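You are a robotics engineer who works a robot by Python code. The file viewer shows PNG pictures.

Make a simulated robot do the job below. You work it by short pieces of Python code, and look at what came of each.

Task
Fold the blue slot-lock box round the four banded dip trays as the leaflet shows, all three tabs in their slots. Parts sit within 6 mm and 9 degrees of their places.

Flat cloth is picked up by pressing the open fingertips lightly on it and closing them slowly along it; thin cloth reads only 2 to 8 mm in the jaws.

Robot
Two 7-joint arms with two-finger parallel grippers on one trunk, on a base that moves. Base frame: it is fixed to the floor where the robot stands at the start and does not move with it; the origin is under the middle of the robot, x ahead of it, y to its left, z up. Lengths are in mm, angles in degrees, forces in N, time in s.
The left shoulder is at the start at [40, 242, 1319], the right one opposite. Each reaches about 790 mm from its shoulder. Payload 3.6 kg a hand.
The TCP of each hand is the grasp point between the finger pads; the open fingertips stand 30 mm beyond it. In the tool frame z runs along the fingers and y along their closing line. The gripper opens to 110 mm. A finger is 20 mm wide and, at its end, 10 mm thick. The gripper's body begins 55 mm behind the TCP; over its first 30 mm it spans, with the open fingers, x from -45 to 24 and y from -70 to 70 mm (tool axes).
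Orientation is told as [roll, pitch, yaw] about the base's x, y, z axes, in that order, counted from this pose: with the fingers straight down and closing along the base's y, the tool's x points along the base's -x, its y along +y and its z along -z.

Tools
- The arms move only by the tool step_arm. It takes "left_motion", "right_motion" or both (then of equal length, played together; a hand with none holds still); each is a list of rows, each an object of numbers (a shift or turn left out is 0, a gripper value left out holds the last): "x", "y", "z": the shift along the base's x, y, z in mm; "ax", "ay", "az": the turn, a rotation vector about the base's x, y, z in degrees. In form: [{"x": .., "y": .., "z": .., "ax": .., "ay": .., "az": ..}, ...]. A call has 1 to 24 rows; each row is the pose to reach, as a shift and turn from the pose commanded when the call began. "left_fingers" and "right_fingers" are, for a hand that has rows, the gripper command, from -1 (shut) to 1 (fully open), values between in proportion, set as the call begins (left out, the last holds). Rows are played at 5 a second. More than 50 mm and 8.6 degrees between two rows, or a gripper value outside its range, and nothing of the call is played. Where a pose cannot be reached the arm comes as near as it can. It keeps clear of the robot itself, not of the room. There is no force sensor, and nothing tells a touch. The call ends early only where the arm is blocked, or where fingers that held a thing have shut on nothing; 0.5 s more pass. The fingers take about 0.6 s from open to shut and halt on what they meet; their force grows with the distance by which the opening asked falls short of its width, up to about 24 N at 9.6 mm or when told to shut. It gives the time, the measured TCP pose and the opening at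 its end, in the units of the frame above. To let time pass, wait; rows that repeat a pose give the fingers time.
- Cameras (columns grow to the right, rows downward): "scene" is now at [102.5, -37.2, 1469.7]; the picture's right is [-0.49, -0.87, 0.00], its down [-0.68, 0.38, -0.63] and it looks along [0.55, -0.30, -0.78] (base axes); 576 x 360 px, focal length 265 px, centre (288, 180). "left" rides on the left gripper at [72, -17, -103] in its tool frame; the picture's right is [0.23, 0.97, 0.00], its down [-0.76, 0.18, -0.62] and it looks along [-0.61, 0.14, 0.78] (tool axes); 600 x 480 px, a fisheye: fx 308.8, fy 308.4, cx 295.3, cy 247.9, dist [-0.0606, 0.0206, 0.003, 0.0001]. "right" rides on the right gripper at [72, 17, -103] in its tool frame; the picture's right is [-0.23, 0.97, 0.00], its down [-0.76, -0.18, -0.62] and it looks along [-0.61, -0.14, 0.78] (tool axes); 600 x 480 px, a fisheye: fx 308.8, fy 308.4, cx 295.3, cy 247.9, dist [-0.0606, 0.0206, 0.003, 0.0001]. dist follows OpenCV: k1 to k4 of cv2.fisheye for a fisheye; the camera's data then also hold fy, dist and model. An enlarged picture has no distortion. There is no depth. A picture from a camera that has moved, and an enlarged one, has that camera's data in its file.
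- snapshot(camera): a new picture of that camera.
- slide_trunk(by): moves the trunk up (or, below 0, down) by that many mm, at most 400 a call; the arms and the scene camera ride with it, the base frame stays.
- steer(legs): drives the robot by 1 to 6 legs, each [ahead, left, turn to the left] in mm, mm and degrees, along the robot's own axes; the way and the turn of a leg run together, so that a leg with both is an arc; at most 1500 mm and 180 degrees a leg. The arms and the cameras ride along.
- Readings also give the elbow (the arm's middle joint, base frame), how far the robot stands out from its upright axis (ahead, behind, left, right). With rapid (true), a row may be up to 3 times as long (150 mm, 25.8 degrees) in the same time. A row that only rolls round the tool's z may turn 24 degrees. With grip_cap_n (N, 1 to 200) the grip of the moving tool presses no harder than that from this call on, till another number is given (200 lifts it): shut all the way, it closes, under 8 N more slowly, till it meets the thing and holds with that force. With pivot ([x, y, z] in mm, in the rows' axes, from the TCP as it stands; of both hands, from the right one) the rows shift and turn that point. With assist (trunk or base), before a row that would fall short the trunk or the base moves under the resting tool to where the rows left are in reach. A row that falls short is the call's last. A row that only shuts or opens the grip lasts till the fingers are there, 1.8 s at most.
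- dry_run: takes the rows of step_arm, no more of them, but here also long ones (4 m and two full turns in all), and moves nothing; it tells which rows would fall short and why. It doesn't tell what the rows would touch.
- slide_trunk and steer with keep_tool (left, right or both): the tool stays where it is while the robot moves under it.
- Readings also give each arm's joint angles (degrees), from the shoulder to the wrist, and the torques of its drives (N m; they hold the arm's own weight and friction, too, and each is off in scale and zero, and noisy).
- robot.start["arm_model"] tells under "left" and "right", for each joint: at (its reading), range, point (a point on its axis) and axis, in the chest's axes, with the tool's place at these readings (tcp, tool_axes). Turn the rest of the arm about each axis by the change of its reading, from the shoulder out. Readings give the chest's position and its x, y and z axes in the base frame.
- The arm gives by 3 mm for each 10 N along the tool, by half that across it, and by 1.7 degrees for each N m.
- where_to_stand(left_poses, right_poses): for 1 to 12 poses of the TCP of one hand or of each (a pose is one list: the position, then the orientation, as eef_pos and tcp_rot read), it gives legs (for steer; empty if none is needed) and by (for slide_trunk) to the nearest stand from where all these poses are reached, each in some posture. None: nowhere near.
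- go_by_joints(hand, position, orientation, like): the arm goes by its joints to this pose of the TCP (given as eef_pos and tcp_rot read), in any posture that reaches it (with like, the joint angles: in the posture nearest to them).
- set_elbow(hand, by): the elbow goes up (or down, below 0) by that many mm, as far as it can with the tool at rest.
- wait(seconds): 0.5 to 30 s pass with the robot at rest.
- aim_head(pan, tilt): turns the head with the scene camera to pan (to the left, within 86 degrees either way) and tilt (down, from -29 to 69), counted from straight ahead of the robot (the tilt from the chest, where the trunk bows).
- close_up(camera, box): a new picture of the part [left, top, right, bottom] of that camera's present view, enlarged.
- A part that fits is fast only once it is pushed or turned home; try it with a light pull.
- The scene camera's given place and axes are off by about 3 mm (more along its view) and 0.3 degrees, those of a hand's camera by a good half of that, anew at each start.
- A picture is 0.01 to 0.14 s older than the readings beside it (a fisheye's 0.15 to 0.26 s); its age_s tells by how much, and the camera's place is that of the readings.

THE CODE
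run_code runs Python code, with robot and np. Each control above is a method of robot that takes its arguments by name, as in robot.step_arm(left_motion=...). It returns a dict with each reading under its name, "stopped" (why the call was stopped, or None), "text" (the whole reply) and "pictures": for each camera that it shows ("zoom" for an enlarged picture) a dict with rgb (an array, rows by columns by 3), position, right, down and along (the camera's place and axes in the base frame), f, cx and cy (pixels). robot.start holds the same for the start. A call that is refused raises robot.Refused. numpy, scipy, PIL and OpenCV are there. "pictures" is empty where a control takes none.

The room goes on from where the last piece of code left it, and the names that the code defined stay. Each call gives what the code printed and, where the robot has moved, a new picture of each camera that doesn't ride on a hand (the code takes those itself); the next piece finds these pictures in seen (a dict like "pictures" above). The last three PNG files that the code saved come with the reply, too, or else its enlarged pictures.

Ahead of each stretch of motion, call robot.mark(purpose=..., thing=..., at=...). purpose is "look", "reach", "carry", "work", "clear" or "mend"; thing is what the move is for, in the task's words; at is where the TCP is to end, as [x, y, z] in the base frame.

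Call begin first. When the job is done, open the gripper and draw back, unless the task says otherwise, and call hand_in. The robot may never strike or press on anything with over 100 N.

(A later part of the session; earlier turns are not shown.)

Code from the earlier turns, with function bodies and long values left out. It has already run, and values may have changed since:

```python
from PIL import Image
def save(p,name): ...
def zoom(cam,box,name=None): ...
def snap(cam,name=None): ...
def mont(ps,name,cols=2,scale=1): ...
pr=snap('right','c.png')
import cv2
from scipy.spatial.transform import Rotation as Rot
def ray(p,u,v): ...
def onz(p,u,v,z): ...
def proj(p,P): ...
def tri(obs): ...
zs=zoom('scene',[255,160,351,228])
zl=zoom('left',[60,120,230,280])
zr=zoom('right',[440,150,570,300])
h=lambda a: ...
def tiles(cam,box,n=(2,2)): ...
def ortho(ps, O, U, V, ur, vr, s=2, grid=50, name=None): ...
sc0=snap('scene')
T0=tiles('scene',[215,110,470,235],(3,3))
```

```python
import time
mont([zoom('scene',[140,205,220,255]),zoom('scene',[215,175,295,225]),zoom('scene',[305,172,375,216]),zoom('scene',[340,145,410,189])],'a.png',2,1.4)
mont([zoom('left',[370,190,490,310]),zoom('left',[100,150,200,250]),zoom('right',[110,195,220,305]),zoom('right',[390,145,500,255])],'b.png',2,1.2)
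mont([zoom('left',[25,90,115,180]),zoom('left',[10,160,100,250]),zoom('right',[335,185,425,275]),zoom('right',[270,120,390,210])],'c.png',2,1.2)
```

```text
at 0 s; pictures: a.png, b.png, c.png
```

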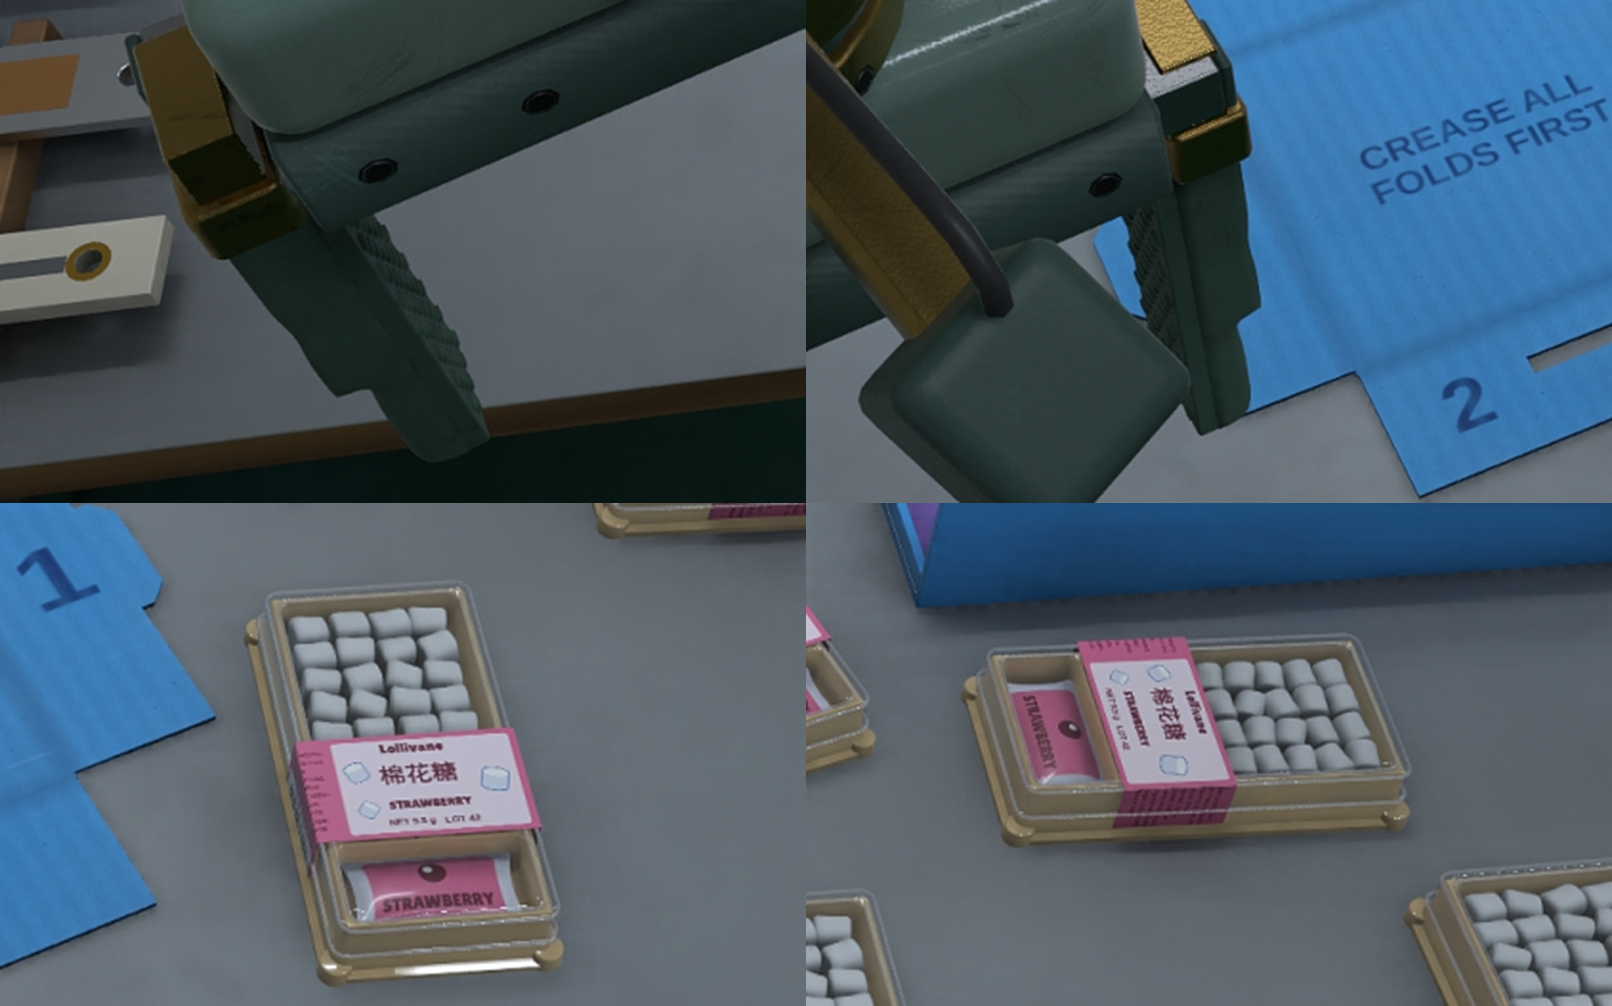

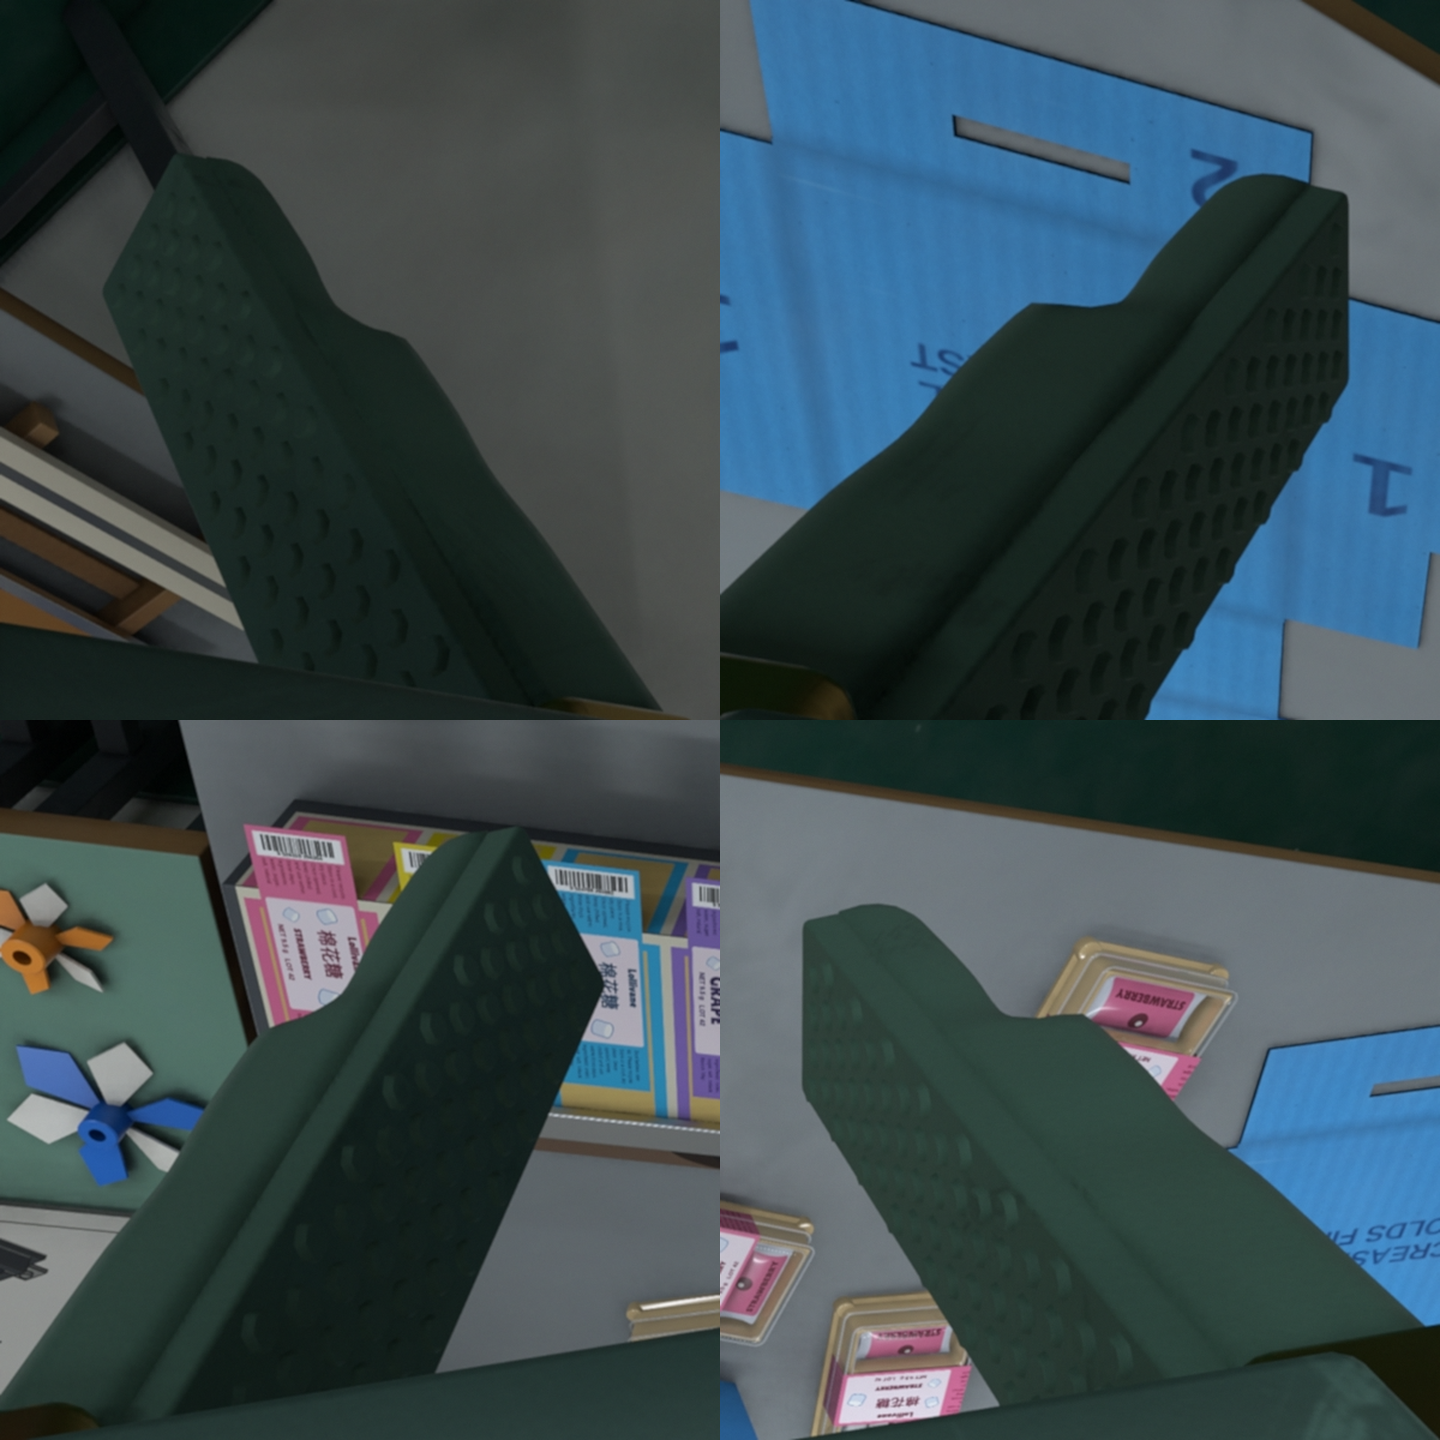

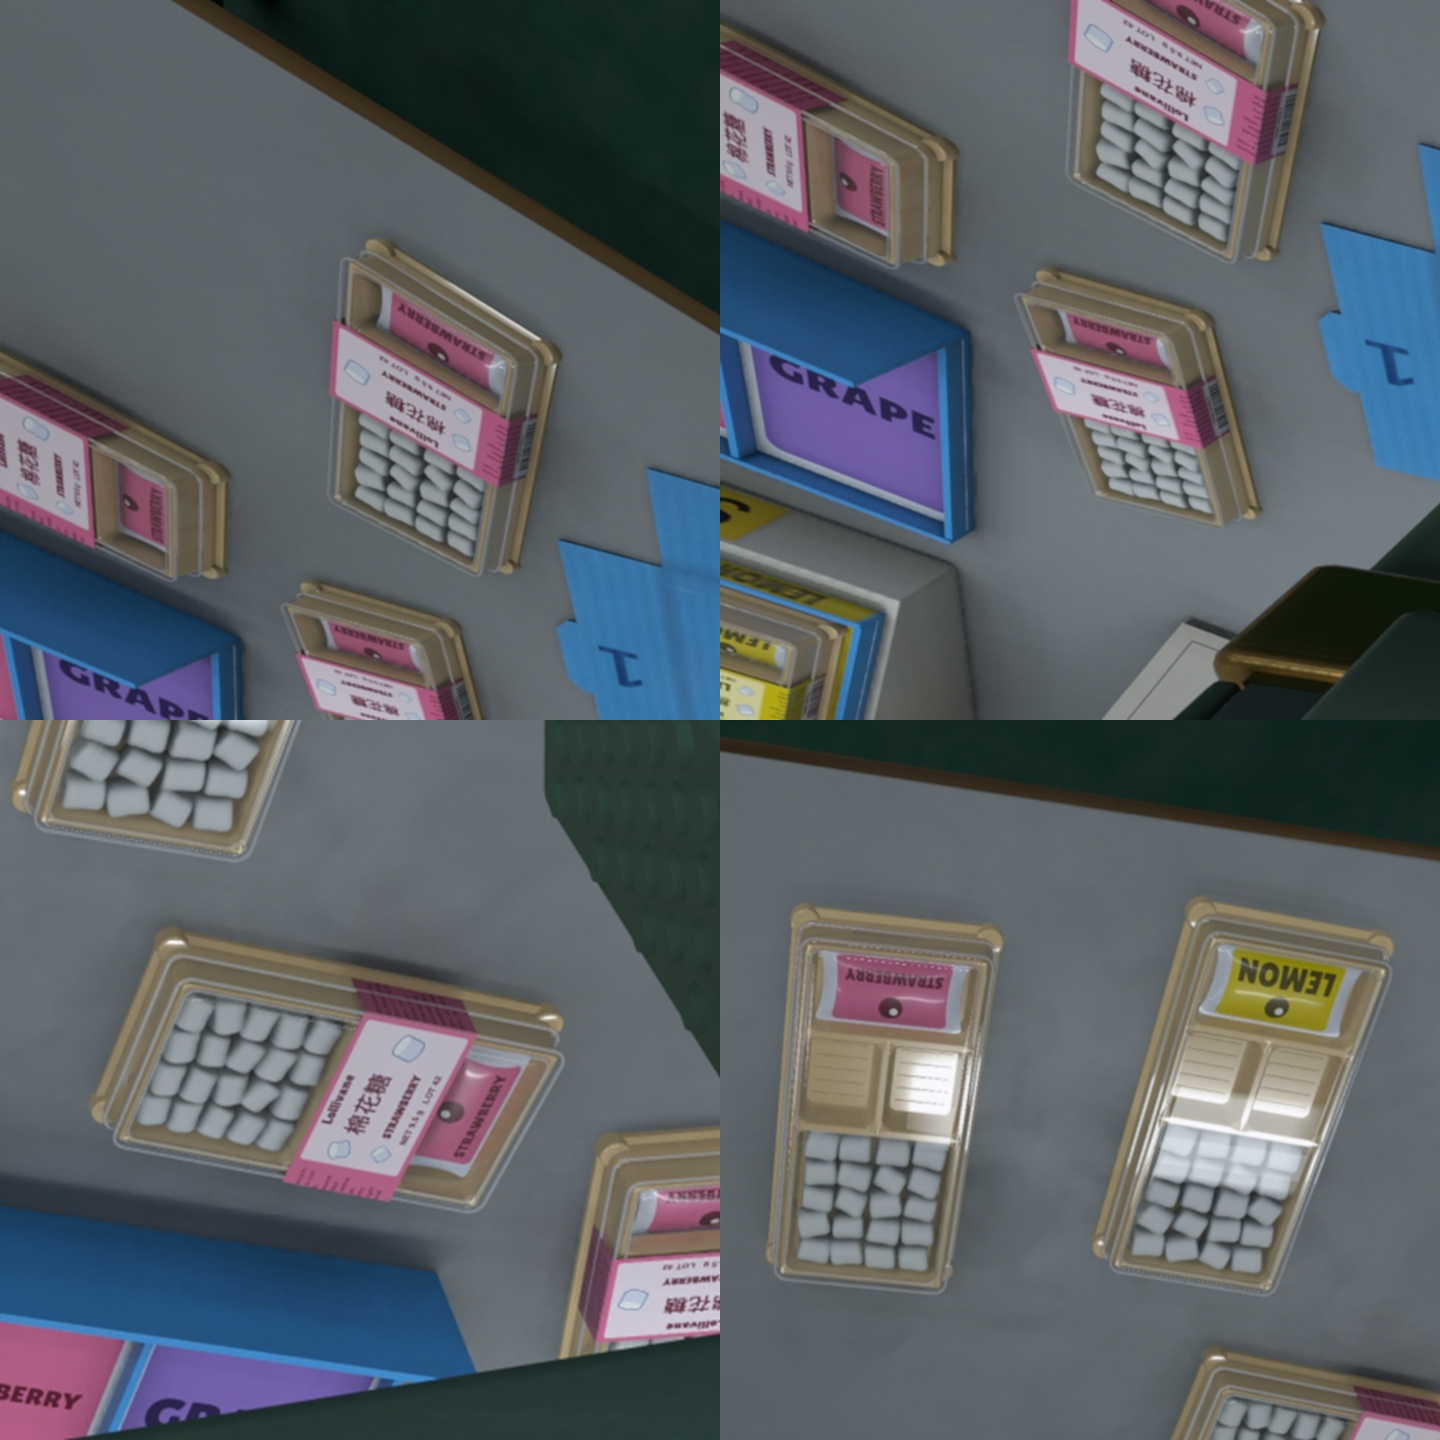

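```python
R0=np.diag([-1.,1,-1])
def rpy2R(r): return Rot.from_euler('xyz',r,degrees=True).as_matrix()@R0
def R2rpy(R): return Rot.from_matrix(R@R0.T).as_euler('xyz',degrees=True)
S=robot.start
Rl=rpy2R(S['left_tcp_rot']);Pl=np.array(S['left_eef_pos'])
Rr=rpy2R(S['right_tcp_rot']);Pr=np.array(S['right_eef_pos'])
zz=[pr,zoom('right',[390,145,500,255]),zoom('right',[110,195,220,305])]
o1=ortho(zz,Pr+Rr[:,0]*10,Rr[:,1],Rr[:,2],(35,95),(-60,40),7,10)
o2=ortho(zz,Pr+Rr[:,0]*10,Rr[:,1],Rr[:,2],(-95,-35),(-60,40),7,10)
o3=ortho(zz,Pr-Rr[:,1]*55,Rr[:,0],Rr[:,2],(-30,30),(-60,40),7,10)
mont([o1,o2,o3],'a.png',3)
zz=[sc0]+tiles('scene',[140,130,270,255],(2,3))
ortho(zz,Pl+Rl[:,0]*10,-Rl[:,1],-Rl[:,2],(-130,130),(-50,200),3,20,'b.png')
print(robot.where_to_stand(left_poses=[[550,-200,835,0,0,0],[815,-95,835,0,0,-30],[780,-280,835,0,0,0]],right_poses=[[550,-330,835,0,0,0],[490,-575,835,0,0,-110],[780,-300,835,0,0,0]])['text'])
```

```text
legs: [[300.0, -225.0, 0.0]]
by: -100.0
at 0 s; pictures: scene, a.png, b.png
```

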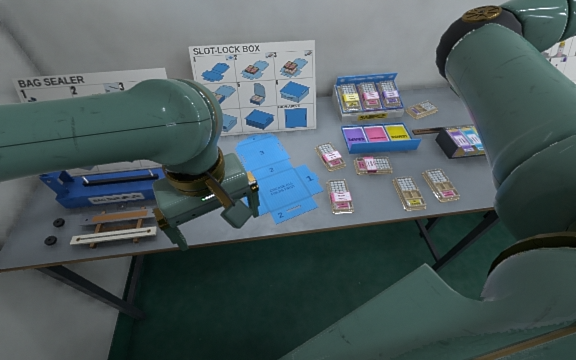

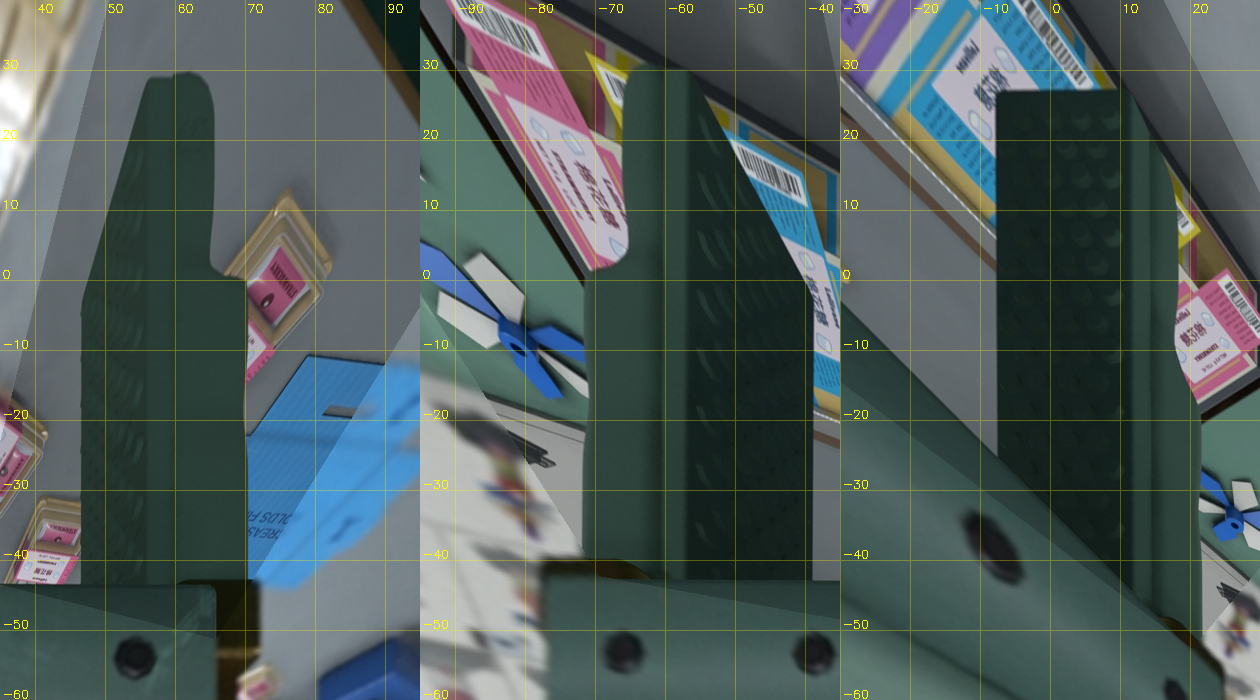

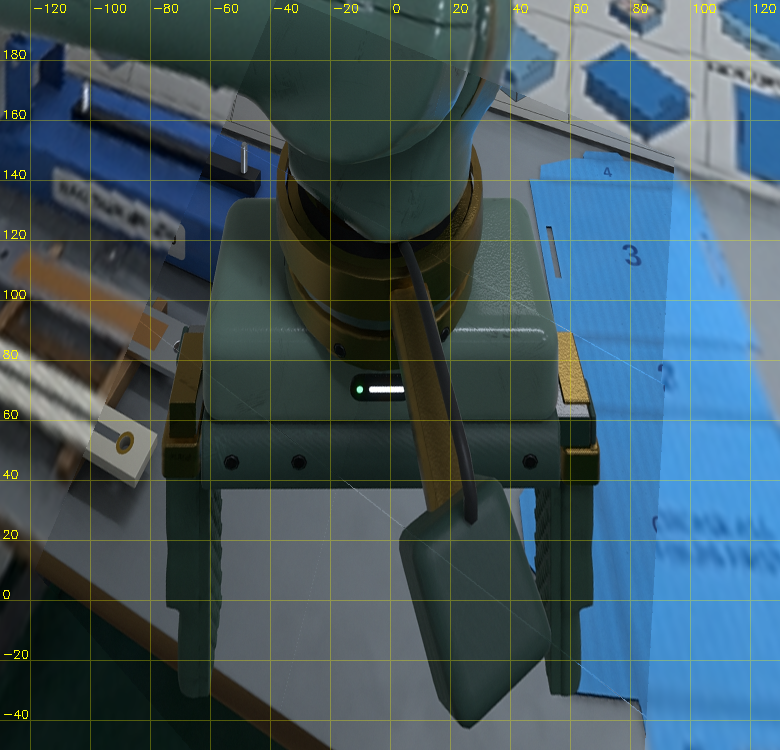

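```python
for uv in [(400,0),(800,243),(1199,488)]: print('L',onz(zl,*h(uv),802).round(1))
for uv in [(0,229),(600,319),(1199,409)]: print('R',onz(zr,*h(uv),802).round(1))
print(onz(pr,128,105,802),onz(sc0,0,269,802),onz(sc0,490,209,802))
# leaflet lean
z1=zoom('scene',[185,35,325,140])
B=onz(z1,497,322,802);print('leaflet BR',B, onz(z1,172,346,802))
for zt in (1000,1050,1080,1100,1130): print(zt,onz(z1,492,17,zt).round(),onz(z1,60,39,zt).round())
d=robot.dry_run(right_motion=[dict(x=250,y=300,z=-350)])
print(d)
save(sc0,'a.png')
```

```text
L [ 368.1 -322.6  802. ]
L [ 403.6 -229.7  802. ]
L [ 447.9 -115.8  802. ]
R [ 319.9 -449.6  802. ]
R [ 406.4 -225.   802. ]
R [500.4  19.  802. ]
[ 116.57778046 -970.91692565  802.        ] [674.13102938 485.25457144 802.        ] [ 184.05180543 -770.10161201  802.        ]
leaflet BR [ 740.5804836 -513.9090723  802.       ] [ 879.09544791 -182.16244378  802.        ]
1000 [1007. -659. 1000.] [1195. -206. 1000.]
1050 [ 910. -593. 1050.] [1078. -188. 1050.]
1080 [ 853. -553. 1080.] [1009. -177. 1080.]
1100 [ 814. -527. 1100.] [ 962. -170. 1100.]
1130 [ 756. -487. 1130.] [ 892. -159. 1130.]
{'stopped': None, 'text': 'every row is in reach', 'every row is in reach': '', 'pictures': {}}
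at 0 s; pictures: scene, a.png
```

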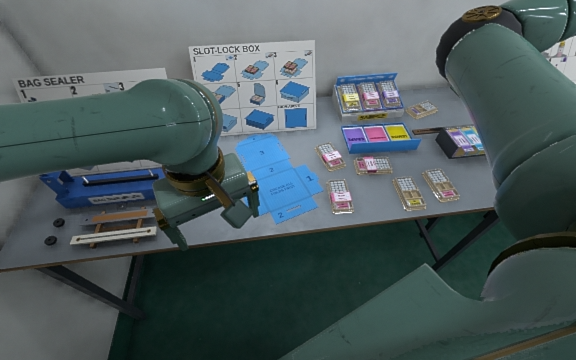

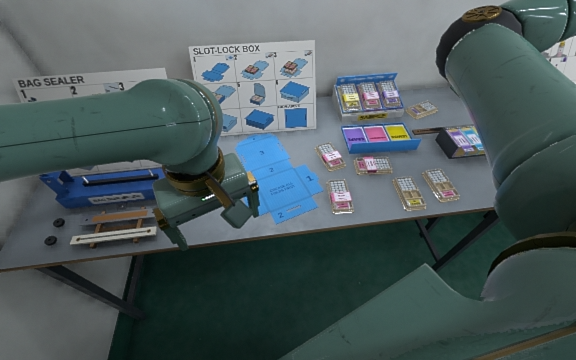

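```python
AM=robot.start['arm_model']
def rv(ax,deg): 
    ax=np.array(ax,float); return Rot.from_rotvec(ax/np.linalg.norm(ax)*np.radians(deg)).as_matrix()
def _rod(a,t):
    K=np.array([[0,-a[2],a[1]],[a[2],0,-a[0]],[-a[1],a[0],0]]);return np.eye(3)+np.sin(t)*K+(1-np.cos(t))*K@K
def fk(hand,q):
    m=AM[hand];R=np.eye(3);t=np.zeros(3);pts=[];axs=[]
    for i in range(7):
        p=np.array(m['point'][i]);a=np.array(m['axis'][i]);a=a/np.linalg.norm(a)
        pts.append(R@p+t);axs.append(R@a)
        Ri=_rod(a,np.radians(q[i]-m['at'][i]));t=R@(p-Ri@p)+t;R=R@Ri
    return R@np.array(m['tcp'])+t,R@np.array(m['tool_axes']).T,np.array(pts),np.array(axs)
def ik(hand,P,R,q0,chest,it=60,cen=0.0):
    C,A=chest;P=A.T@(np.array(P)-C);R=A.T@R;q=np.array(q0,float);rg=np.array(AM[hand]['range'])
    for k in range(it):
        p,r,pts,axs=fk(hand,q)
        e=np.r_[(P-p)/300,Rot.from_matrix(R@r.T).as_rotvec()]
        if np.linalg.norm(e)<1e-4 and (cen==0 or k>10): break
        J=np.vstack([np.cross(axs,p-pts).T/300,axs.T])
        x=(q-rg.mean(1))/((rg[:,1]-rg[:,0])/2)
        W=np.diag(np.maximum(1-np.abs(x)**8,0.03))
        Ji=W@J.T@np.linalg.inv(J@W@J.T+1e-4*np.eye(6))
        dq=Ji@e+(np.eye(7)-Ji@J)@(-cen*x**5)*(k<8)
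        dq*=min(1,0.2/max(np.abs(dq).max(),1e-9));q=np.clip(q+np.degrees(dq),rg[:,0]+2,rg[:,1]-2)
    p,r,pts,axs=fk(hand,q)
    return q,np.linalg.norm(P-p),np.degrees(np.linalg.norm(Rot.from_matrix(R@r.T).as_rotvec())),(A@pts.T).T+C
Z=np.array([0,0,1.])
TN=np.array([np.cos(np.radians(21.07)),-np.sin(np.radians(21.07)),0]);TT=np.cross(TN,Z);TO=TN*460+Z*801
def tb(t,n,z=0): return TO+t*TT+n*TN+z*Z
def tbi(P): P=np.array(P)-TO; return np.array([P@TT,P@TN,P@Z]).T
def ori(z,x=None,y=None):
    z=np.array(z,float);z/=np.linalg.norm(z)
    if x is not None:
        x=np.array(x,float);x=x-z*(x@z);x/=np.linalg.norm(x);y=np.cross(z,x)
    else:
        y=np.array(y,float);y=y-z*(y@z);y/=np.linalg.norm(y);x=np.cross(y,z)
    return np.stack([x,y,z],1)
def chest_at(D,t,hd,dz):
    Rz=rv(Z,hd);B=tb(t,-D)*[1,1,0]
    return B+Rz@np.array([19,0,1319+dz]),Rz@np.array(S['chest axes']).T
def track(hand,q,chest,poses,n=6,cen=.1):
    C,A=chest;p,r,_,_=fk(hand,q);P0=A@p+C;Ra=A@r;out=[]
    for P,R in poses:
        w=Rot.from_matrix(R@Ra.T).as_rotvec()
        for s in np.linspace(0,1,n+1)[1:]:
            q,ep,er,pts=ik(hand,P0+(P-P0)*s,Rot.from_rotvec(w*s).as_matrix()@Ra,q,chest,cen=cen)
        out.append((q,ep,er,pts));P0,Ra=P,R
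    return out
Rd=ori(-Z,-TN)
def tip(P,R,y=0,z=30,x=0): return (np.array(P)-R@np.array([x,y,z]),R)
tests={'vert side':tip(tb(90,120),Rd),'out35':tip(tb(30,120),rv(TN,35)@Rd),'in45':tip(tb(70,120,15),rv(TN,-45)@Rd),'in30':tip(tb(70,120,15),rv(TN,-30)@Rd),
'out70':tip(tb(90,120,40),rv(TN,70)@Rd),'camout':tip(tb(20,50),rv(Z,90)@Rd),'camin':tip(tb(20,50),rv(Z,-90)@Rd),'camout far':tip(tb(0,330),rv(Z,90)@Rd),
'side camup':tip(tb(50,200,80),rv(TN,70)@rv(Z,-90)@Rd),'side camup45':tip(tb(50,200,20),rv(TN,45)@rv(Z,-90)@Rd),'trayC':tip(tb(361,209),rv(Z,-90)@Rd),'trayA':tip(tb(220,96),Rd),'cross':tip(tb(-20,100,60),Rd)}
for D,dz in [(260,0),(260,-100),(300,-150)]:
    ch=chest_at(D,30,-19,dz);print(D,dz)
    for k,v in tests.items():
        q,ep,er,pts=track('right',S['right_joint angles'],ch,[tip(tb(250,120,150),Rd),v])[-1]
        print(' R',k,q.round(),round(ep),round(er),tbi(pts[3]).round())
    M=np.eye(3)-2*np.outer(TT,TT)
    for k in ['vert side','out35','in45','out70','camout','camin','side camup']:
        P,R=tests[k];v=(tb(20,0)+M@(P-tb(20,0)),M@R@np.diag([1,-1,1]))
        q,ep,er,pts=track('left',S['left_joint angles'],ch,[tip(tb(-100,120,150),Rd),v])[-1]
        print(' L',k,q.round(),round(ep),round(er),tbi(pts[3]).round())
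```

```text
260 0
 R vert side [  9. -16. -12.  85. 126. 116. 156.] 0 0 [ 174. -157.  224.]
 R out35 [  8. -21.   6.  83. 160. 106. 143.] 0 0 [ 159. -166.  228.]
 R in45 [ 34. -21. -35.  31. 100. 132. 170.] 69 9 [136. -53. 283.]
 R in30 [ 23. -20. -33.  59. 103. 133. 168.] 0 0 [145. -98. 254.]
 R out70 [ 67. -20. 137.  71.  83. 124.  58.] 0 0 [173.  43. 365.]
 R camout [  5. -11. -34.  89. 131. 119.  85.] 0 0 [ 193. -182.  215.]
 R camin [  1. -21.   3.  92.  98. 121. 170.] 198 60 [ 159. -199.  225.]
 R camout far [ 62. -21.   1.   6. 150.  76.  94.] 67 4 [149.  47. 390.]
 R side camup [ 72. -21. 135.  60.  89. 116. 167.] 0 0 [168.  54. 389.]
 R side camup45 [ 79. -21. 145.  65.  89.  76. 170.] 38 14 [163.  66. 421.]
 R trayC [ 65. -21. 103.  71.  90.  72. 170.] 3 25 [175.  46. 369.]
 R trayA [  2. -11.   3. 100. 127. 121. 135.] 0 0 [ 209. -193.  210.]
 R cross [ 15. -21. -30.  83. 121. 130. 167.] 0 0 [ 144. -136.  241.]
 L vert side [ 53.  19. -91.  83.  78. -87.  94.] 0 0 [-293.   -1.  319.]
 L out35 [ 41.  25. -78.  81.  86. -53.  55.] 0 0 [-326.  -48.  288.]
 L in45 [  48.  -21.  -92.   26.   76. -126.  106.] 26 2 [-82. -28. 317.]
 L out70 [ 23.  28. -46.  66. 136. -72.   2.] 0 0 [-343. -118.  255.]
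 L camout [ 51.  11. -97.  89.  75. -91.  21.] 0 0 [-251.   -2.  306.]
 L camin [   2.  -16.  -29.   89.   26. -118.  156.] 0 0 [-117. -205.  220.]
 L side camup [ 36.  18. -46.  53. 135. -76.  99.] 0 0 [-295.  -53.  272.]
260 -100
 R vert side [ 12. -16. -17. 101. 104. 152. 133.] 0 0 [ 175. -141.  127.]
 R out35 [  8. -21.  -0. 102. 147. 131. 140.] 0 0 [ 156. -165.  129.]
 R in45 [ 21. -21. -24.  65.  45. 162. 128.] 99 12 [ 143. -104.  152.]
 R in30 [ 18. -21. -25.  79.  60. 162. 126.] 55 7 [ 143. -118.  147.]
 R out70 [ 87. -21. 145.  95.  69. 129.  48.] 20 2 [163.  76. 361.]
 R camout [  5. -17. -33. 105. 100. 154.  55.] 0 0 [ 162. -183.  124.]
 R camin [  8. -20. -30. 101.  73. 162. 170.] 56 50 [ 147. -167.  133.]
 R camout far [ 64. -20. -12.  18. 152.  96.  87.] 36 2 [146.  50. 300.]
 R side camup [ 93. -21. 145.  83.  75. 121. 159.] 34 4 [163.  81. 391.]
 R side camup45 [ 35. -21.  44.  92. 105. 151. 170.] 190 20 [171. -40. 176.]
 R trayC [ 48. -21.  59.  87.  92. 116. 170.] 27 11 [173.   5. 213.]
 R trayA [  6. -18.   6. 116.  94. 154. 102.] 0 0 [ 173. -172.  122.]
 R cross [ 12. -21. -20.  99.  68. 162. 118.] 141 20 [ 146. -145.  137.]
 L vert side [ 69.  23. -97.  99.  93. -94. 106.] 0 0 [-318.   36.  290.]
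 L out35 [ 52.  32. -80.  99.  88. -60.  73.] 0 0 [-362.  -23.  235.]
 L in45 [  75.  -15. -119.   61.  127. -133.  130.] 0 0 [-116.   49.  313.]
 L out70 [ 28.  41. -53.  90. 136. -61.  16.] 0 0 [-405. -115.  198.]
 L camout [  65.   13.  -98.  104.   91. -101.   34.] 0 0 [-266.   39.  265.]
 L camin [ 121.  -21. -145.  106.  138.  -11.  170.] 94 16 [-95.  37. 532.]
 L side camup [ 42.  31. -56.  78. 137. -65. 113.] 0 0 [-359.  -46.  210.]
300 -150
 R vert side [ 21. -21.  -7.  98.  81. 162. 111.] 45 6 [ 151. -141.  100.]
 R out35 [ 36. -21.  29. 137.  33. 162.  66.] 418 72 [164. -72. 134.]
 R in45 [ 28. -21. -14.  66.  34. 162. 118.] 146 18 [ 146. -112.  116.]
 R in30 [ 25. -21. -15.  79.  47. 162. 114.] 123 16 [ 146. -123.  110.]
 R out70 [ 95. -21. 145.  94.  66. 130.  55.] 18 2 [163.  41. 353.]
 R camout [  8. -21. -19. 105.  71. 162.  25.] 101 15 [ 147. -204.   83.]
 R camin [ 11. -21.  -8. 107.  37. 162. 170.] 233 44 [ 152. -190.   84.]
 R camout far [ 72. -21.  10.  15. 136.  99.  83.] 51 6 [153.  27. 289.]
 R side camup [ 98. -21. 145.  79.  73. 120. 168.] 22 2 [163.  42. 371.]
 R side camup45 [ 55. -21.  65. 104.  72. 162. 160.] 300 33 [174. -13. 190.]
 R trayC [ 48. -15.  44.  81.  90. 134. 170.] 0 12 [199. -24. 165.]
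 R trayA [ 20. -21.  16. 113.  69. 162.  80.] 65 9 [ 161. -145.   94.]
 R cross [ 24. -21.  -2. 105.  20. 162.  88.] 324 57 [ 152. -124.  107.]
 L vert side [ 77.  22. -96.  95. 102. -96. 102.] 0 0 [-313.   13.  279.]
 L out35 [ 58.  31. -78.  96.  97. -67.  73.] 0 0 [-356.  -39.  211.]
 L in45 [  82.  -16. -118.   58.  133. -135.  125.] 0 0 [-113.   19.  299.]
 L out70 [ 35.  39. -50.  90. 136. -66.  26.] 0 0 [-399. -128.  159.]
 L camout [  72.   13.  -94.  102.  100. -104.   31.] 0 0 [-266.   16.  251.]
 L camin [ 122.  -21. -145.  103.  139.  -25.  170.] 50 7 [-95.  -5. 484.]
 L side camup [ 49.  28. -53.  73. 137. -71. 120.] 0 0 [-346.  -58.  178.]
at 0 s; pictures: none, as the robot has not moved
```

```python
ST=dict(robot.start)
def upd(r):
    for k,v in r.items():
        if k not in('pictures','text'): ST[k]=v
    if r.get('stopped'): print('STOPPED:',r['stopped'])
    return r
def pose(h): return np.array(ST[h+'_eef_pos'],float),rpy2R(ST[h+'_tcp_rot'])
def chest(): return np.array(ST['chest position']),np.array(ST['chest axes']).T
def mark(p,t,at): robot.mark(purpose=p,thing=t,at=[round(float(a),1) for a in at])
ph=np.radians(-19);V=np.array([[np.sin(ph)/ph,-(1-np.cos(ph))/ph],[(1-np.cos(ph))/ph,np.sin(ph)/ph]])
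al=np.linalg.solve(V,tb(30,-265)[:2]);print(al)
mark('reach','blue slot-lock box',[550,-240,835])
r=upd(robot.steer(legs=[[float(al[0]),float(al[1]),-19.]]))
r=upd(robot.aim_head(pan=0,tilt=58))
print(r['text'])
ch=chest()
Pt,Rt=tip(tb(230,130,270),ori(-Z,[-1,0.07,0]))
q,ep,er,pts=ik('right',Pt,Rt,[75,35,-85,110,90,-90,100],ch);print(q.round(),ep,er,pts[3])
q0=np.array(ST['right_joint angles'])
for s in np.linspace(0,1,7):
    p,rr,pts,_=fk('right',q0+(q-q0)*s);print(tbi(ch[1]@p+ch[0]).round(),(ch[1]@rr)[:,2].round(2))
```

```text
[185.8712116 -68.815461 ]
time_s: 4.2
left_eef_pos: [482.0, -256.4, 1105.8]
left_tcp_rot: [-0.1, 0.0, -19.4]
left_gripper_width: 110.3
left_joint angles: [95.6, 5.3, -96.6, 102.8, 121.9, -100.2, 128.2]
left_joint torques: [9.59, -0.77, 6.3, -0.62, -0.09, 0.43, 0.13]
left_elbow: [582.1, 12.6, 1330.7]
right_eef_pos: [121.0, -798.6, 1202.3]
right_tcp_rot: [0.1, 0.0, -19.4]
right_gripper_width: 109.8
right_joint angles: [87.4, 30.7, 73.7, 90.2, 40.8, 140.5, 6.3]
right_joint torques: [11.38, 1.68, -8.24, 0.08, 0.06, 0.1, 0.08]
right_elbow: [304.5, -600.8, 1301.1]
trunk travel left (down, up): [-433.0, 330.0]
robot x, y, heading: [170.1, -96.8, -19.4]
stands out: [422.0, 306.0, 306.0, 748.0]
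chest position: [190.3, -105.0, 1319.1]
chest axes: [[0.9418, -0.3315, -0.0551], [0.332, 0.9433, 0.0003], [0.0519, -0.0185, 0.9985]]
head pan, tilt: [-0.1, 57.9]
[  87.   52.  -88.  120.  120. -108.   88.] 0.007047421644182726 0.0005763011624309888 [ 256.40162742 -624.44334892 1296.94453291]
[701. -60. 402.] [-0.  0. -1.]
[ 747. -163.  612.] [-0.74 -0.35 -0.58]
[ 644. -145.  876.] [-0.85 -0.33  0.41]
[391.   7. 991.] [-0.15  0.15  0.98]
[155. 173. 832.] [0.64 0.61 0.48]
[105. 215. 524.] [ 0.65  0.53 -0.54]
[230. 130. 300.] [-0. -0. -1.]
at 4 s; pictures: scene
```

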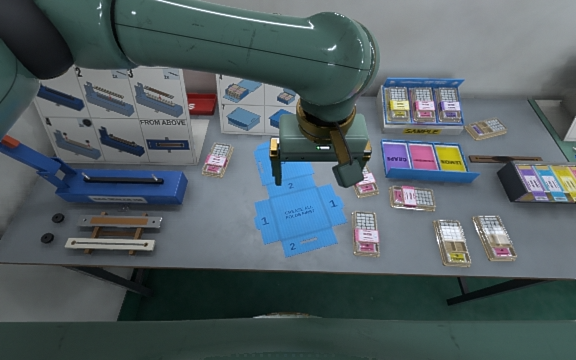

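```python
ch=chest();ch2=(ch[0]-Z*100,ch[1])
Rb=ori(-Z,[-1,0.07,0])
P,R=tip(tb(110,170),Rb)
rng=np.random.default_rng(0);sol=[]
for k in range(40):
    q0=np.array([70,25,-90,95,*rng.uniform(-160,160,3)])
    q,ep,er,pts=ik('right',P,R,q0,ch2)
    if ep<1 and er<1 and -115<q[2]<-60: sol.append(q.round())
print(np.array(sorted(sol,key=lambda a:a[5])))
for q0 in ([69,23,-97,99,93,-94,106],[69,23,-97,99,-140,94,-106]):
    q0=ik('right',P,R,q0,ch2)[0];print('from',q0.round())
    for k,v in tests.items():
        q,ep,er,pts=track('right',q0,ch2,[v])[-1]
        print(' R',k,q.round(),round(ep),round(er),tbi(pts[3]).round())
T1=tiles('scene',[245,135,355,265],(2,3))
ortho(T1,[552,-265,802.5],rv(Z,-4)@[0,-1,0],rv(Z,-4)@[1,0,0],(-140,140),(-130,290),3,20,'a.png')
```

```text
[[  46.   19.  -61.   91.   87. -120.   82.]
 [  60.   24.  -81.   91.   92. -103.   82.]
 [  62.   24.  -84.   91.   93. -101.   82.]
 [  76.   23. -103.   91.   97.  -84.   81.]
 [  77.   23. -105.   91. -130.   83. -147.]
 [  76.   23. -103.   91. -131.   84. -148.]
 [  74.   24. -101.   91. -133.   86. -149.]
 [  69.   24.  -93.   91. -141.   93. -154.]
 [  68.   24.  -92.   91. -141.   93. -154.]]
from [ 69.  24. -94.  91.  95. -92.  81.]
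 R vert side [ 65.  24. -92. 100.  92. -98. 110.] 0 0 [364.  44. 275.]
 R out35 [ 47.  33. -75. 101.  84. -63.  77.] 0 0 [408. -16. 222.]
 R in45 [  75.  -14. -118.   60.  129. -135.  132.] 0 0 [159.  55. 311.]
 R in30 [  77.   -2. -110.   77.  117. -121.  128.] 0 0 [222.  76. 320.]
 R out70 [ 24.  42. -49.  93. 132. -58.  18.] 0 0 [ 458. -108.  192.]
 R camout [  63.   13.  -96.  104.   90. -103.   37.] 0 0 [307.  50. 259.]
 R camin [ 122.  -21. -145.  106.  141.  -11.  170.] 97 16 [135.  40. 532.]
 R camout far [ 69. -15. -67.  20.  78. -91. -27.] 36 4 [158.  53. 308.]
 R side camup [ 38.  32. -51.  81. 132. -63. 116.] 0 0 [411. -41. 200.]
 R side camup45 [ 53.  32. -74.  83. 109. -56. 138.] 0 0 [407.   3. 243.]
 R trayC [ 64.  53. -84.  86.  98. -85. 151.] 0 0 [498. -26. 319.]
 R trayA [ 60.  48. -89. 114.  88. -94.  99.] 0 0 [476. -18. 292.]
 R cross [  75.    6.  -95.   94.  103. -102.  123.] 0 0 [267.  78. 316.]
from [  75.   24. -102.   91. -132.   85. -148.]
 R vert side [  83.   20. -115.  100. -127.   76. -114.] 0 0 [345.  79. 351.]
 R out35 [  66.   33. -100.  101. -117.   44. -124.] 0 0 [410.  30. 286.]
 R in45 [  80.  -18. -128.   60. -132.  123. -140.] 0 0 [144.  57. 335.]
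 R in30 [  86.   -7. -124.   77. -124.  105. -125.] 0 0 [200.  82. 364.]
 R out70 [  18.   37.  -38.   93.  -90.   66. -170.] 0 22 [ 440. -126.  170.]
 R camout [ 105.  -11. -142.  104. -100.   40. -170.] 0 0 [184.  80. 457.]
 R camin [  76.   11. -110.  104. -138.   86.  -14.] 0 0 [292.  78. 316.]
 R camout far [  78.  -16. -120.   18.  -89.   81. -169.] 42 90 [154.  59. 329.]
 R side camup [  44.   35.  -62.   81.  -70.   56. -100.] 0 0 [424. -27. 223.]
 R side camup45 [ 54.  33. -76.  83. -99.  55. -71.] 0 0 [408.   6. 247.]
 R trayC [  74.   53.  -98.   86. -123.   78.  -74.] 0 0 [497. -15. 344.]
 R trayA [  83.   44. -117.  114. -134.   75. -122.] 0 0 [463.  22. 360.]
 R cross [  88.    3. -110.   94. -120.   83. -109.] 0 0 [251.  93. 381.]
at 4 s; pictures: a.png
```

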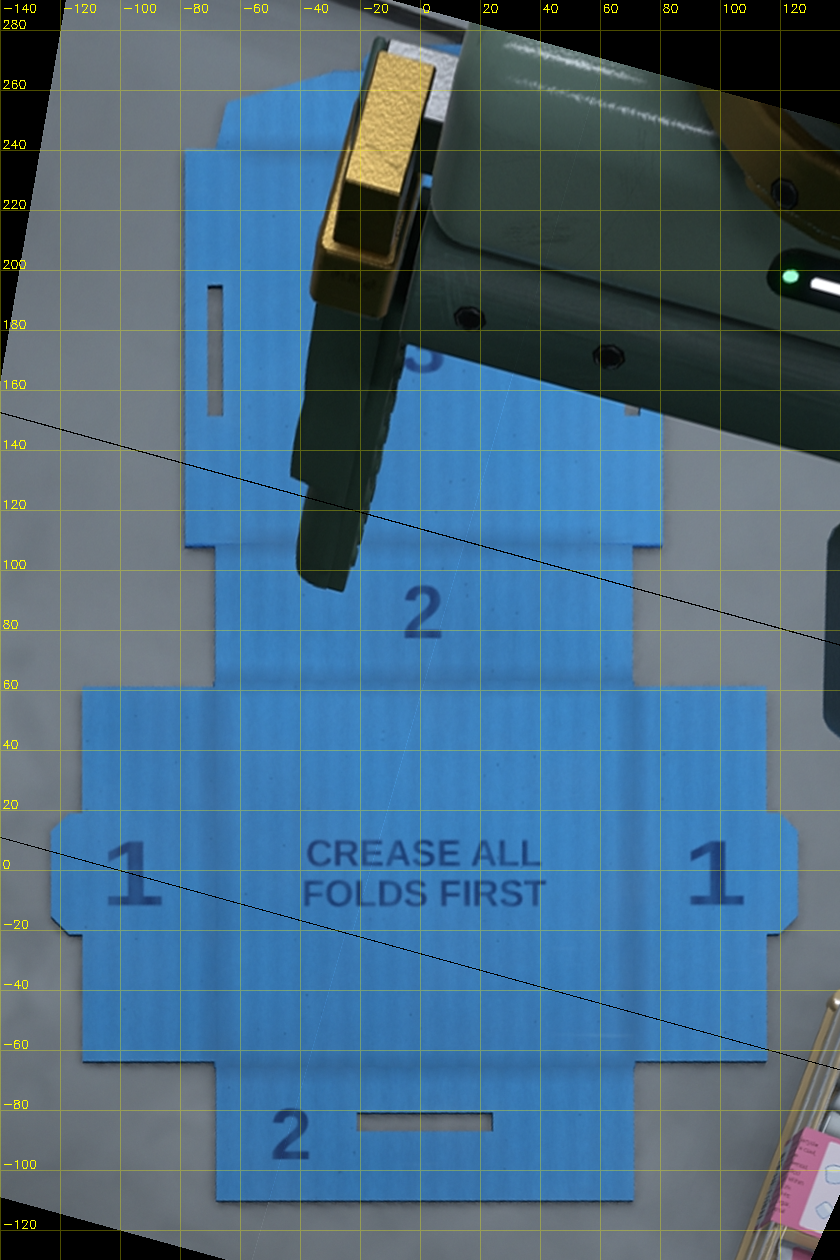

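```python
Pt,Rt=tip(tb(300,150,280),ori(-Z,-TN))
q,ep,er,pts=ik('right',Pt,Rt,[75,50,-75,110,100,-100,100],chest());print(q.round(),ep,er)
mark('reach','blue slot-lock box, right side wall',Pt)
try:
    r=upd(robot.go_by_joints(hand='right',position=Pt.round(1).tolist(),orientation=R2rpy(Rt).round(1).tolist(),like=q.round(1).tolist()));print(r['text'])
except robot.Refused as e: print('refused',e)
```

```text
[  81.   60.  -78.  116.  123. -114.   94.] 0.021269719482887674 0.0027034254501195746
time_s: 11.6
left_eef_pos: [482.0, -256.3, 1105.8]
left_tcp_rot: [-0.1, 0.0, -19.4]
left_gripper_width: 110.3
left_joint angles: [95.7, 5.3, -96.6, 102.8, 122.0, -100.2, 128.2]
left_joint torques: [9.65, -0.5, 6.28, -0.53, -0.09, 0.42, 0.15]
left_elbow: [582.1, 12.6, 1330.7]
right_eef_pos: [462.2, -498.4, 1108.4]
right_tcp_rot: [0.0, 0.1, -21.3]
right_gripper_width: 109.8
right_joint angles: [81.3, 60.3, -78.9, 115.4, 122.8, -114.2, 93.9]
right_joint torques: [15.51, 1.63, 6.69, -0.4, 0.14, 0.08, 0.11]
right_elbow: [210.0, -636.5, 1285.5]
trunk travel left (down, up): [-433.0, 330.0]
robot x, y, heading: [170.1, -96.8, -19.4]
stands out: [462.0, 306.0, 306.0, 568.0]
chest position: [190.2, -104.9, 1319.0]
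chest axes: [[0.9419, -0.3314, -0.0551], [0.332, 0.9433, 0.0002], [0.0519, -0.0185, 0.9985]]
head pan, tilt: [-0.1, 57.9]
at 12 s; pictures: scene
```

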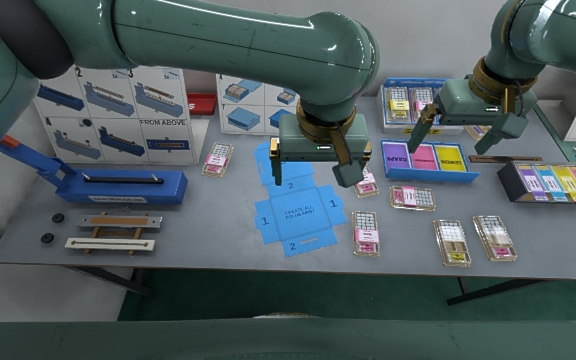

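```python
CMD={}
def sync(*hs):
    for h_ in hs or ('left','right'): CMD[h_]=pose(h_)
def ang(Ra,Rb): return np.degrees(np.linalg.norm(Rot.from_matrix(Rb@Ra.T).as_rotvec()))
def lerp(a,b,s):
    w=Rot.from_matrix(b[1]@a[1].T).as_rotvec();return a[0]+(b[0]-a[0])*s,Rot.from_rotvec(w*s).as_matrix()@a[1]
def nsteps(a,b,v,w): return max(1,int(np.ceil(max(np.linalg.norm(b[0]-a[0])/v,ang(a[1],b[1])/w)-1e-6)))
def expand(L=None,R=None,v=35,w=7.5):
    W={k:(x if isinstance(x,list) else [x]) for k,x in (('left',L),('right',R)) if x is not None}
    m=max(len(x) for x in W.values());out={k:[] for k in W};cur={k:CMD[k] for k in W}
    for i in range(m):
        vi=v[min(i,len(v)-1)] if isinstance(v,list) else v
        nx={k:W[k][min(i,len(W[k])-1)] for k in W}
        nx={k:(cur[k] if nx[k] is None else nx[k]) for k in W}
        n=max(nsteps(cur[k],nx[k],vi,w) for k in W)
        for k in W: out[k]+=[lerp(cur[k],nx[k],(j+1)/n) for j in range(n)]
        cur=nx
    return out
def rows_of(h_,ps):
    P0,Ra=CMD[h_];o=[]
    for P,R in ps:
        d=P-P0;a=np.degrees(Rot.from_matrix(R@Ra.T).as_rotvec())
        o.append(dict(zip(('x','y','z','ax','ay','az'),[round(float(c),3) for c in (*d,*a)])))
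    return o
def err(h_):
    P,R=pose(h_);return (P-CMD[h_][0]).round(1),np.degrees(Rot.from_matrix(R@CMD[h_][1].T).as_rotvec()).round(1)
def dry(L=None,R=None):
    kw={k+'_motion':rows_of(k,[p for p in (x if isinstance(x,list) else [x])]) for k,x in (('left',L),('right',R)) if x is not None}
    m=max(len(x) for x in kw.values())
    for k in kw: kw[k]+= [kw[k][-1]]*(m-len(kw[k]))
    return robot.dry_run(**kw)['text']
def move(L=None,R=None,gl=None,gr=None,v=35,w=7.5,cap=None,quiet=False):
    E=expand(L,R,v,w);n=len(next(iter(E.values())))
    nc=int(np.ceil(n/24));cs=int(np.ceil(n/nc))
    for i in range(0,n,cs):
        kw={k+'_motion':rows_of(k,E[k][i:i+cs]) for k in E}
        if i==0:
            if gl is not None: kw['left_fingers']=float(np.clip(gl/55-1,-1,1))
            if gr is not None: kw['right_fingers']=float(np.clip(gr/55-1,-1,1))
            if cap is not None: kw['grip_cap_n']=cap
        r=upd(robot.step_arm(**kw))
        for k in E: CMD[k]=E[k][i:i+cs][-1]
        if r['stopped']:
            print(r['text'][:600]);raise RuntimeError('stopped')
    if not quiet:
        for k in E: print(k[0],pose(k)[0],'err',*err(k),'w',ST[k+'_gripper_width'],'q',np.round(ST[k+'_joint angles']).astype(int).tolist())
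    return r
class Fr:
    def __init__(s,O,yaw): s.O=np.array(O,float);s.yaw=yaw;s.V=rv(Z,yaw)@np.array([1.,0,0]);s.U=np.cross(s.V,Z)
    def __call__(s,u,v,z=0): return s.O+u*s.U+v*s.V+z*Z
    def inv(s,P): P=np.array(P)-s.O;return np.array([P@s.U,P@s.V,P@Z]).T
B=Fr([552,-265,801],-4);B=Fr(B(1.2,-0.5),-4)
mark('reach','blue slot-lock box, right side wall',B(75,0,30))
r=upd(robot.slide_trunk(by=-100));print(ST['chest position'],ST['chest axes'],ST['stands out'],pose('left')[0],pose('right')[0]);sync()
Rv=ori(-Z,-B.V)
RhL=rv(B.V,-30)@ori(-Z,-B.U);print(B.inv(B.O+RhL[:,2]))
Lh=tip(B(-52,0,25),RhL,x=10);Rh=tip(B(130,0,25),Rv,y=-55)
print(dry(Lh,Rh))
r=move(Lh,Rh,gl=70);print(r['pictures'].keys())
mont([snap('left'),snap('right')],'a.png')
```

```text
[211.8, -113.7, 1221.5] [[0.9367, -0.3297, -0.1183], [0.332, 0.9433, 0.0001], [0.1116, -0.0394, 0.993]] [462.0, 306.0, 304.0, 574.0] [ 481.1 -255.3 1006.4] [ 461.7 -499.9 1010.8]
[ 5.00000000e-01  3.04386698e-14 -8.66025404e-01]
every row is in reach
l [ 556.7 -209.2  856.4] err [ 1.2 -1.2 -0.6] [-0.1 -0.1 -0.2] w 69.8 q [89, 28, -119, 110, 67, -39, 34]
r [ 545.  -340.3  855.1] err [-1.2  0.7 -0.9] [-0.1  0.2  0.1] w 109.8 q [72, 29, -90, 100, 97, -99, 88]
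dict_keys([])
at 16 s; pictures: scene, a.png
```

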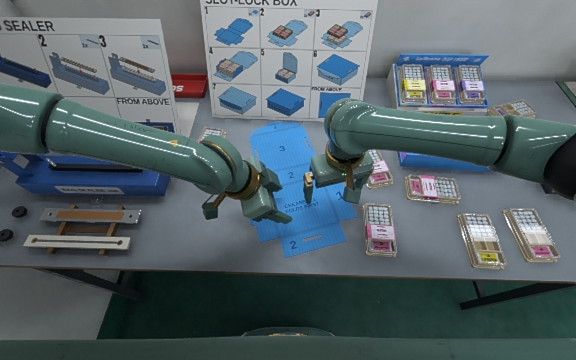

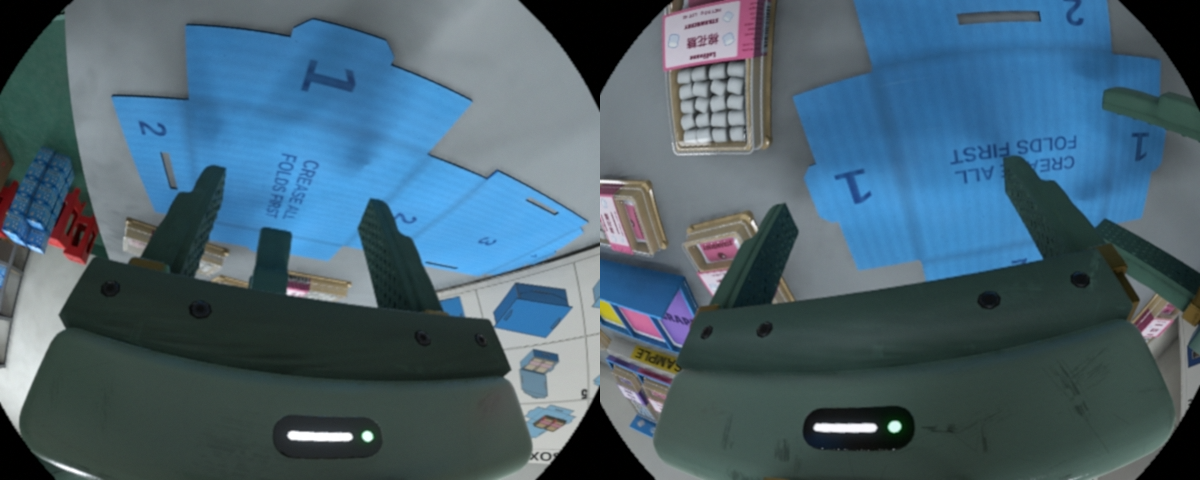

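```python
mont([zoom('scene',[205,46,269,86]),zoom('scene',[208,80,310,120])],'a.png',2,1.2)
pl=snap('left');pr=snap('right')
Tl=[pl]+tiles('left',[100,10,500,280],(3,2));Tr=[pr]+tiles('right',[180,0,570,290],(3,2))
Ts=tiles('scene',[245,170,365,265],(2,2))
mont([ortho(T,B(0,0,1.5),B.U,B.V,(-135,135),(-115,75),2,20) for T in (Tl,Tr,Ts)],'b.png',3)
```

```text
at 16 s; pictures: a.png, b.png
```

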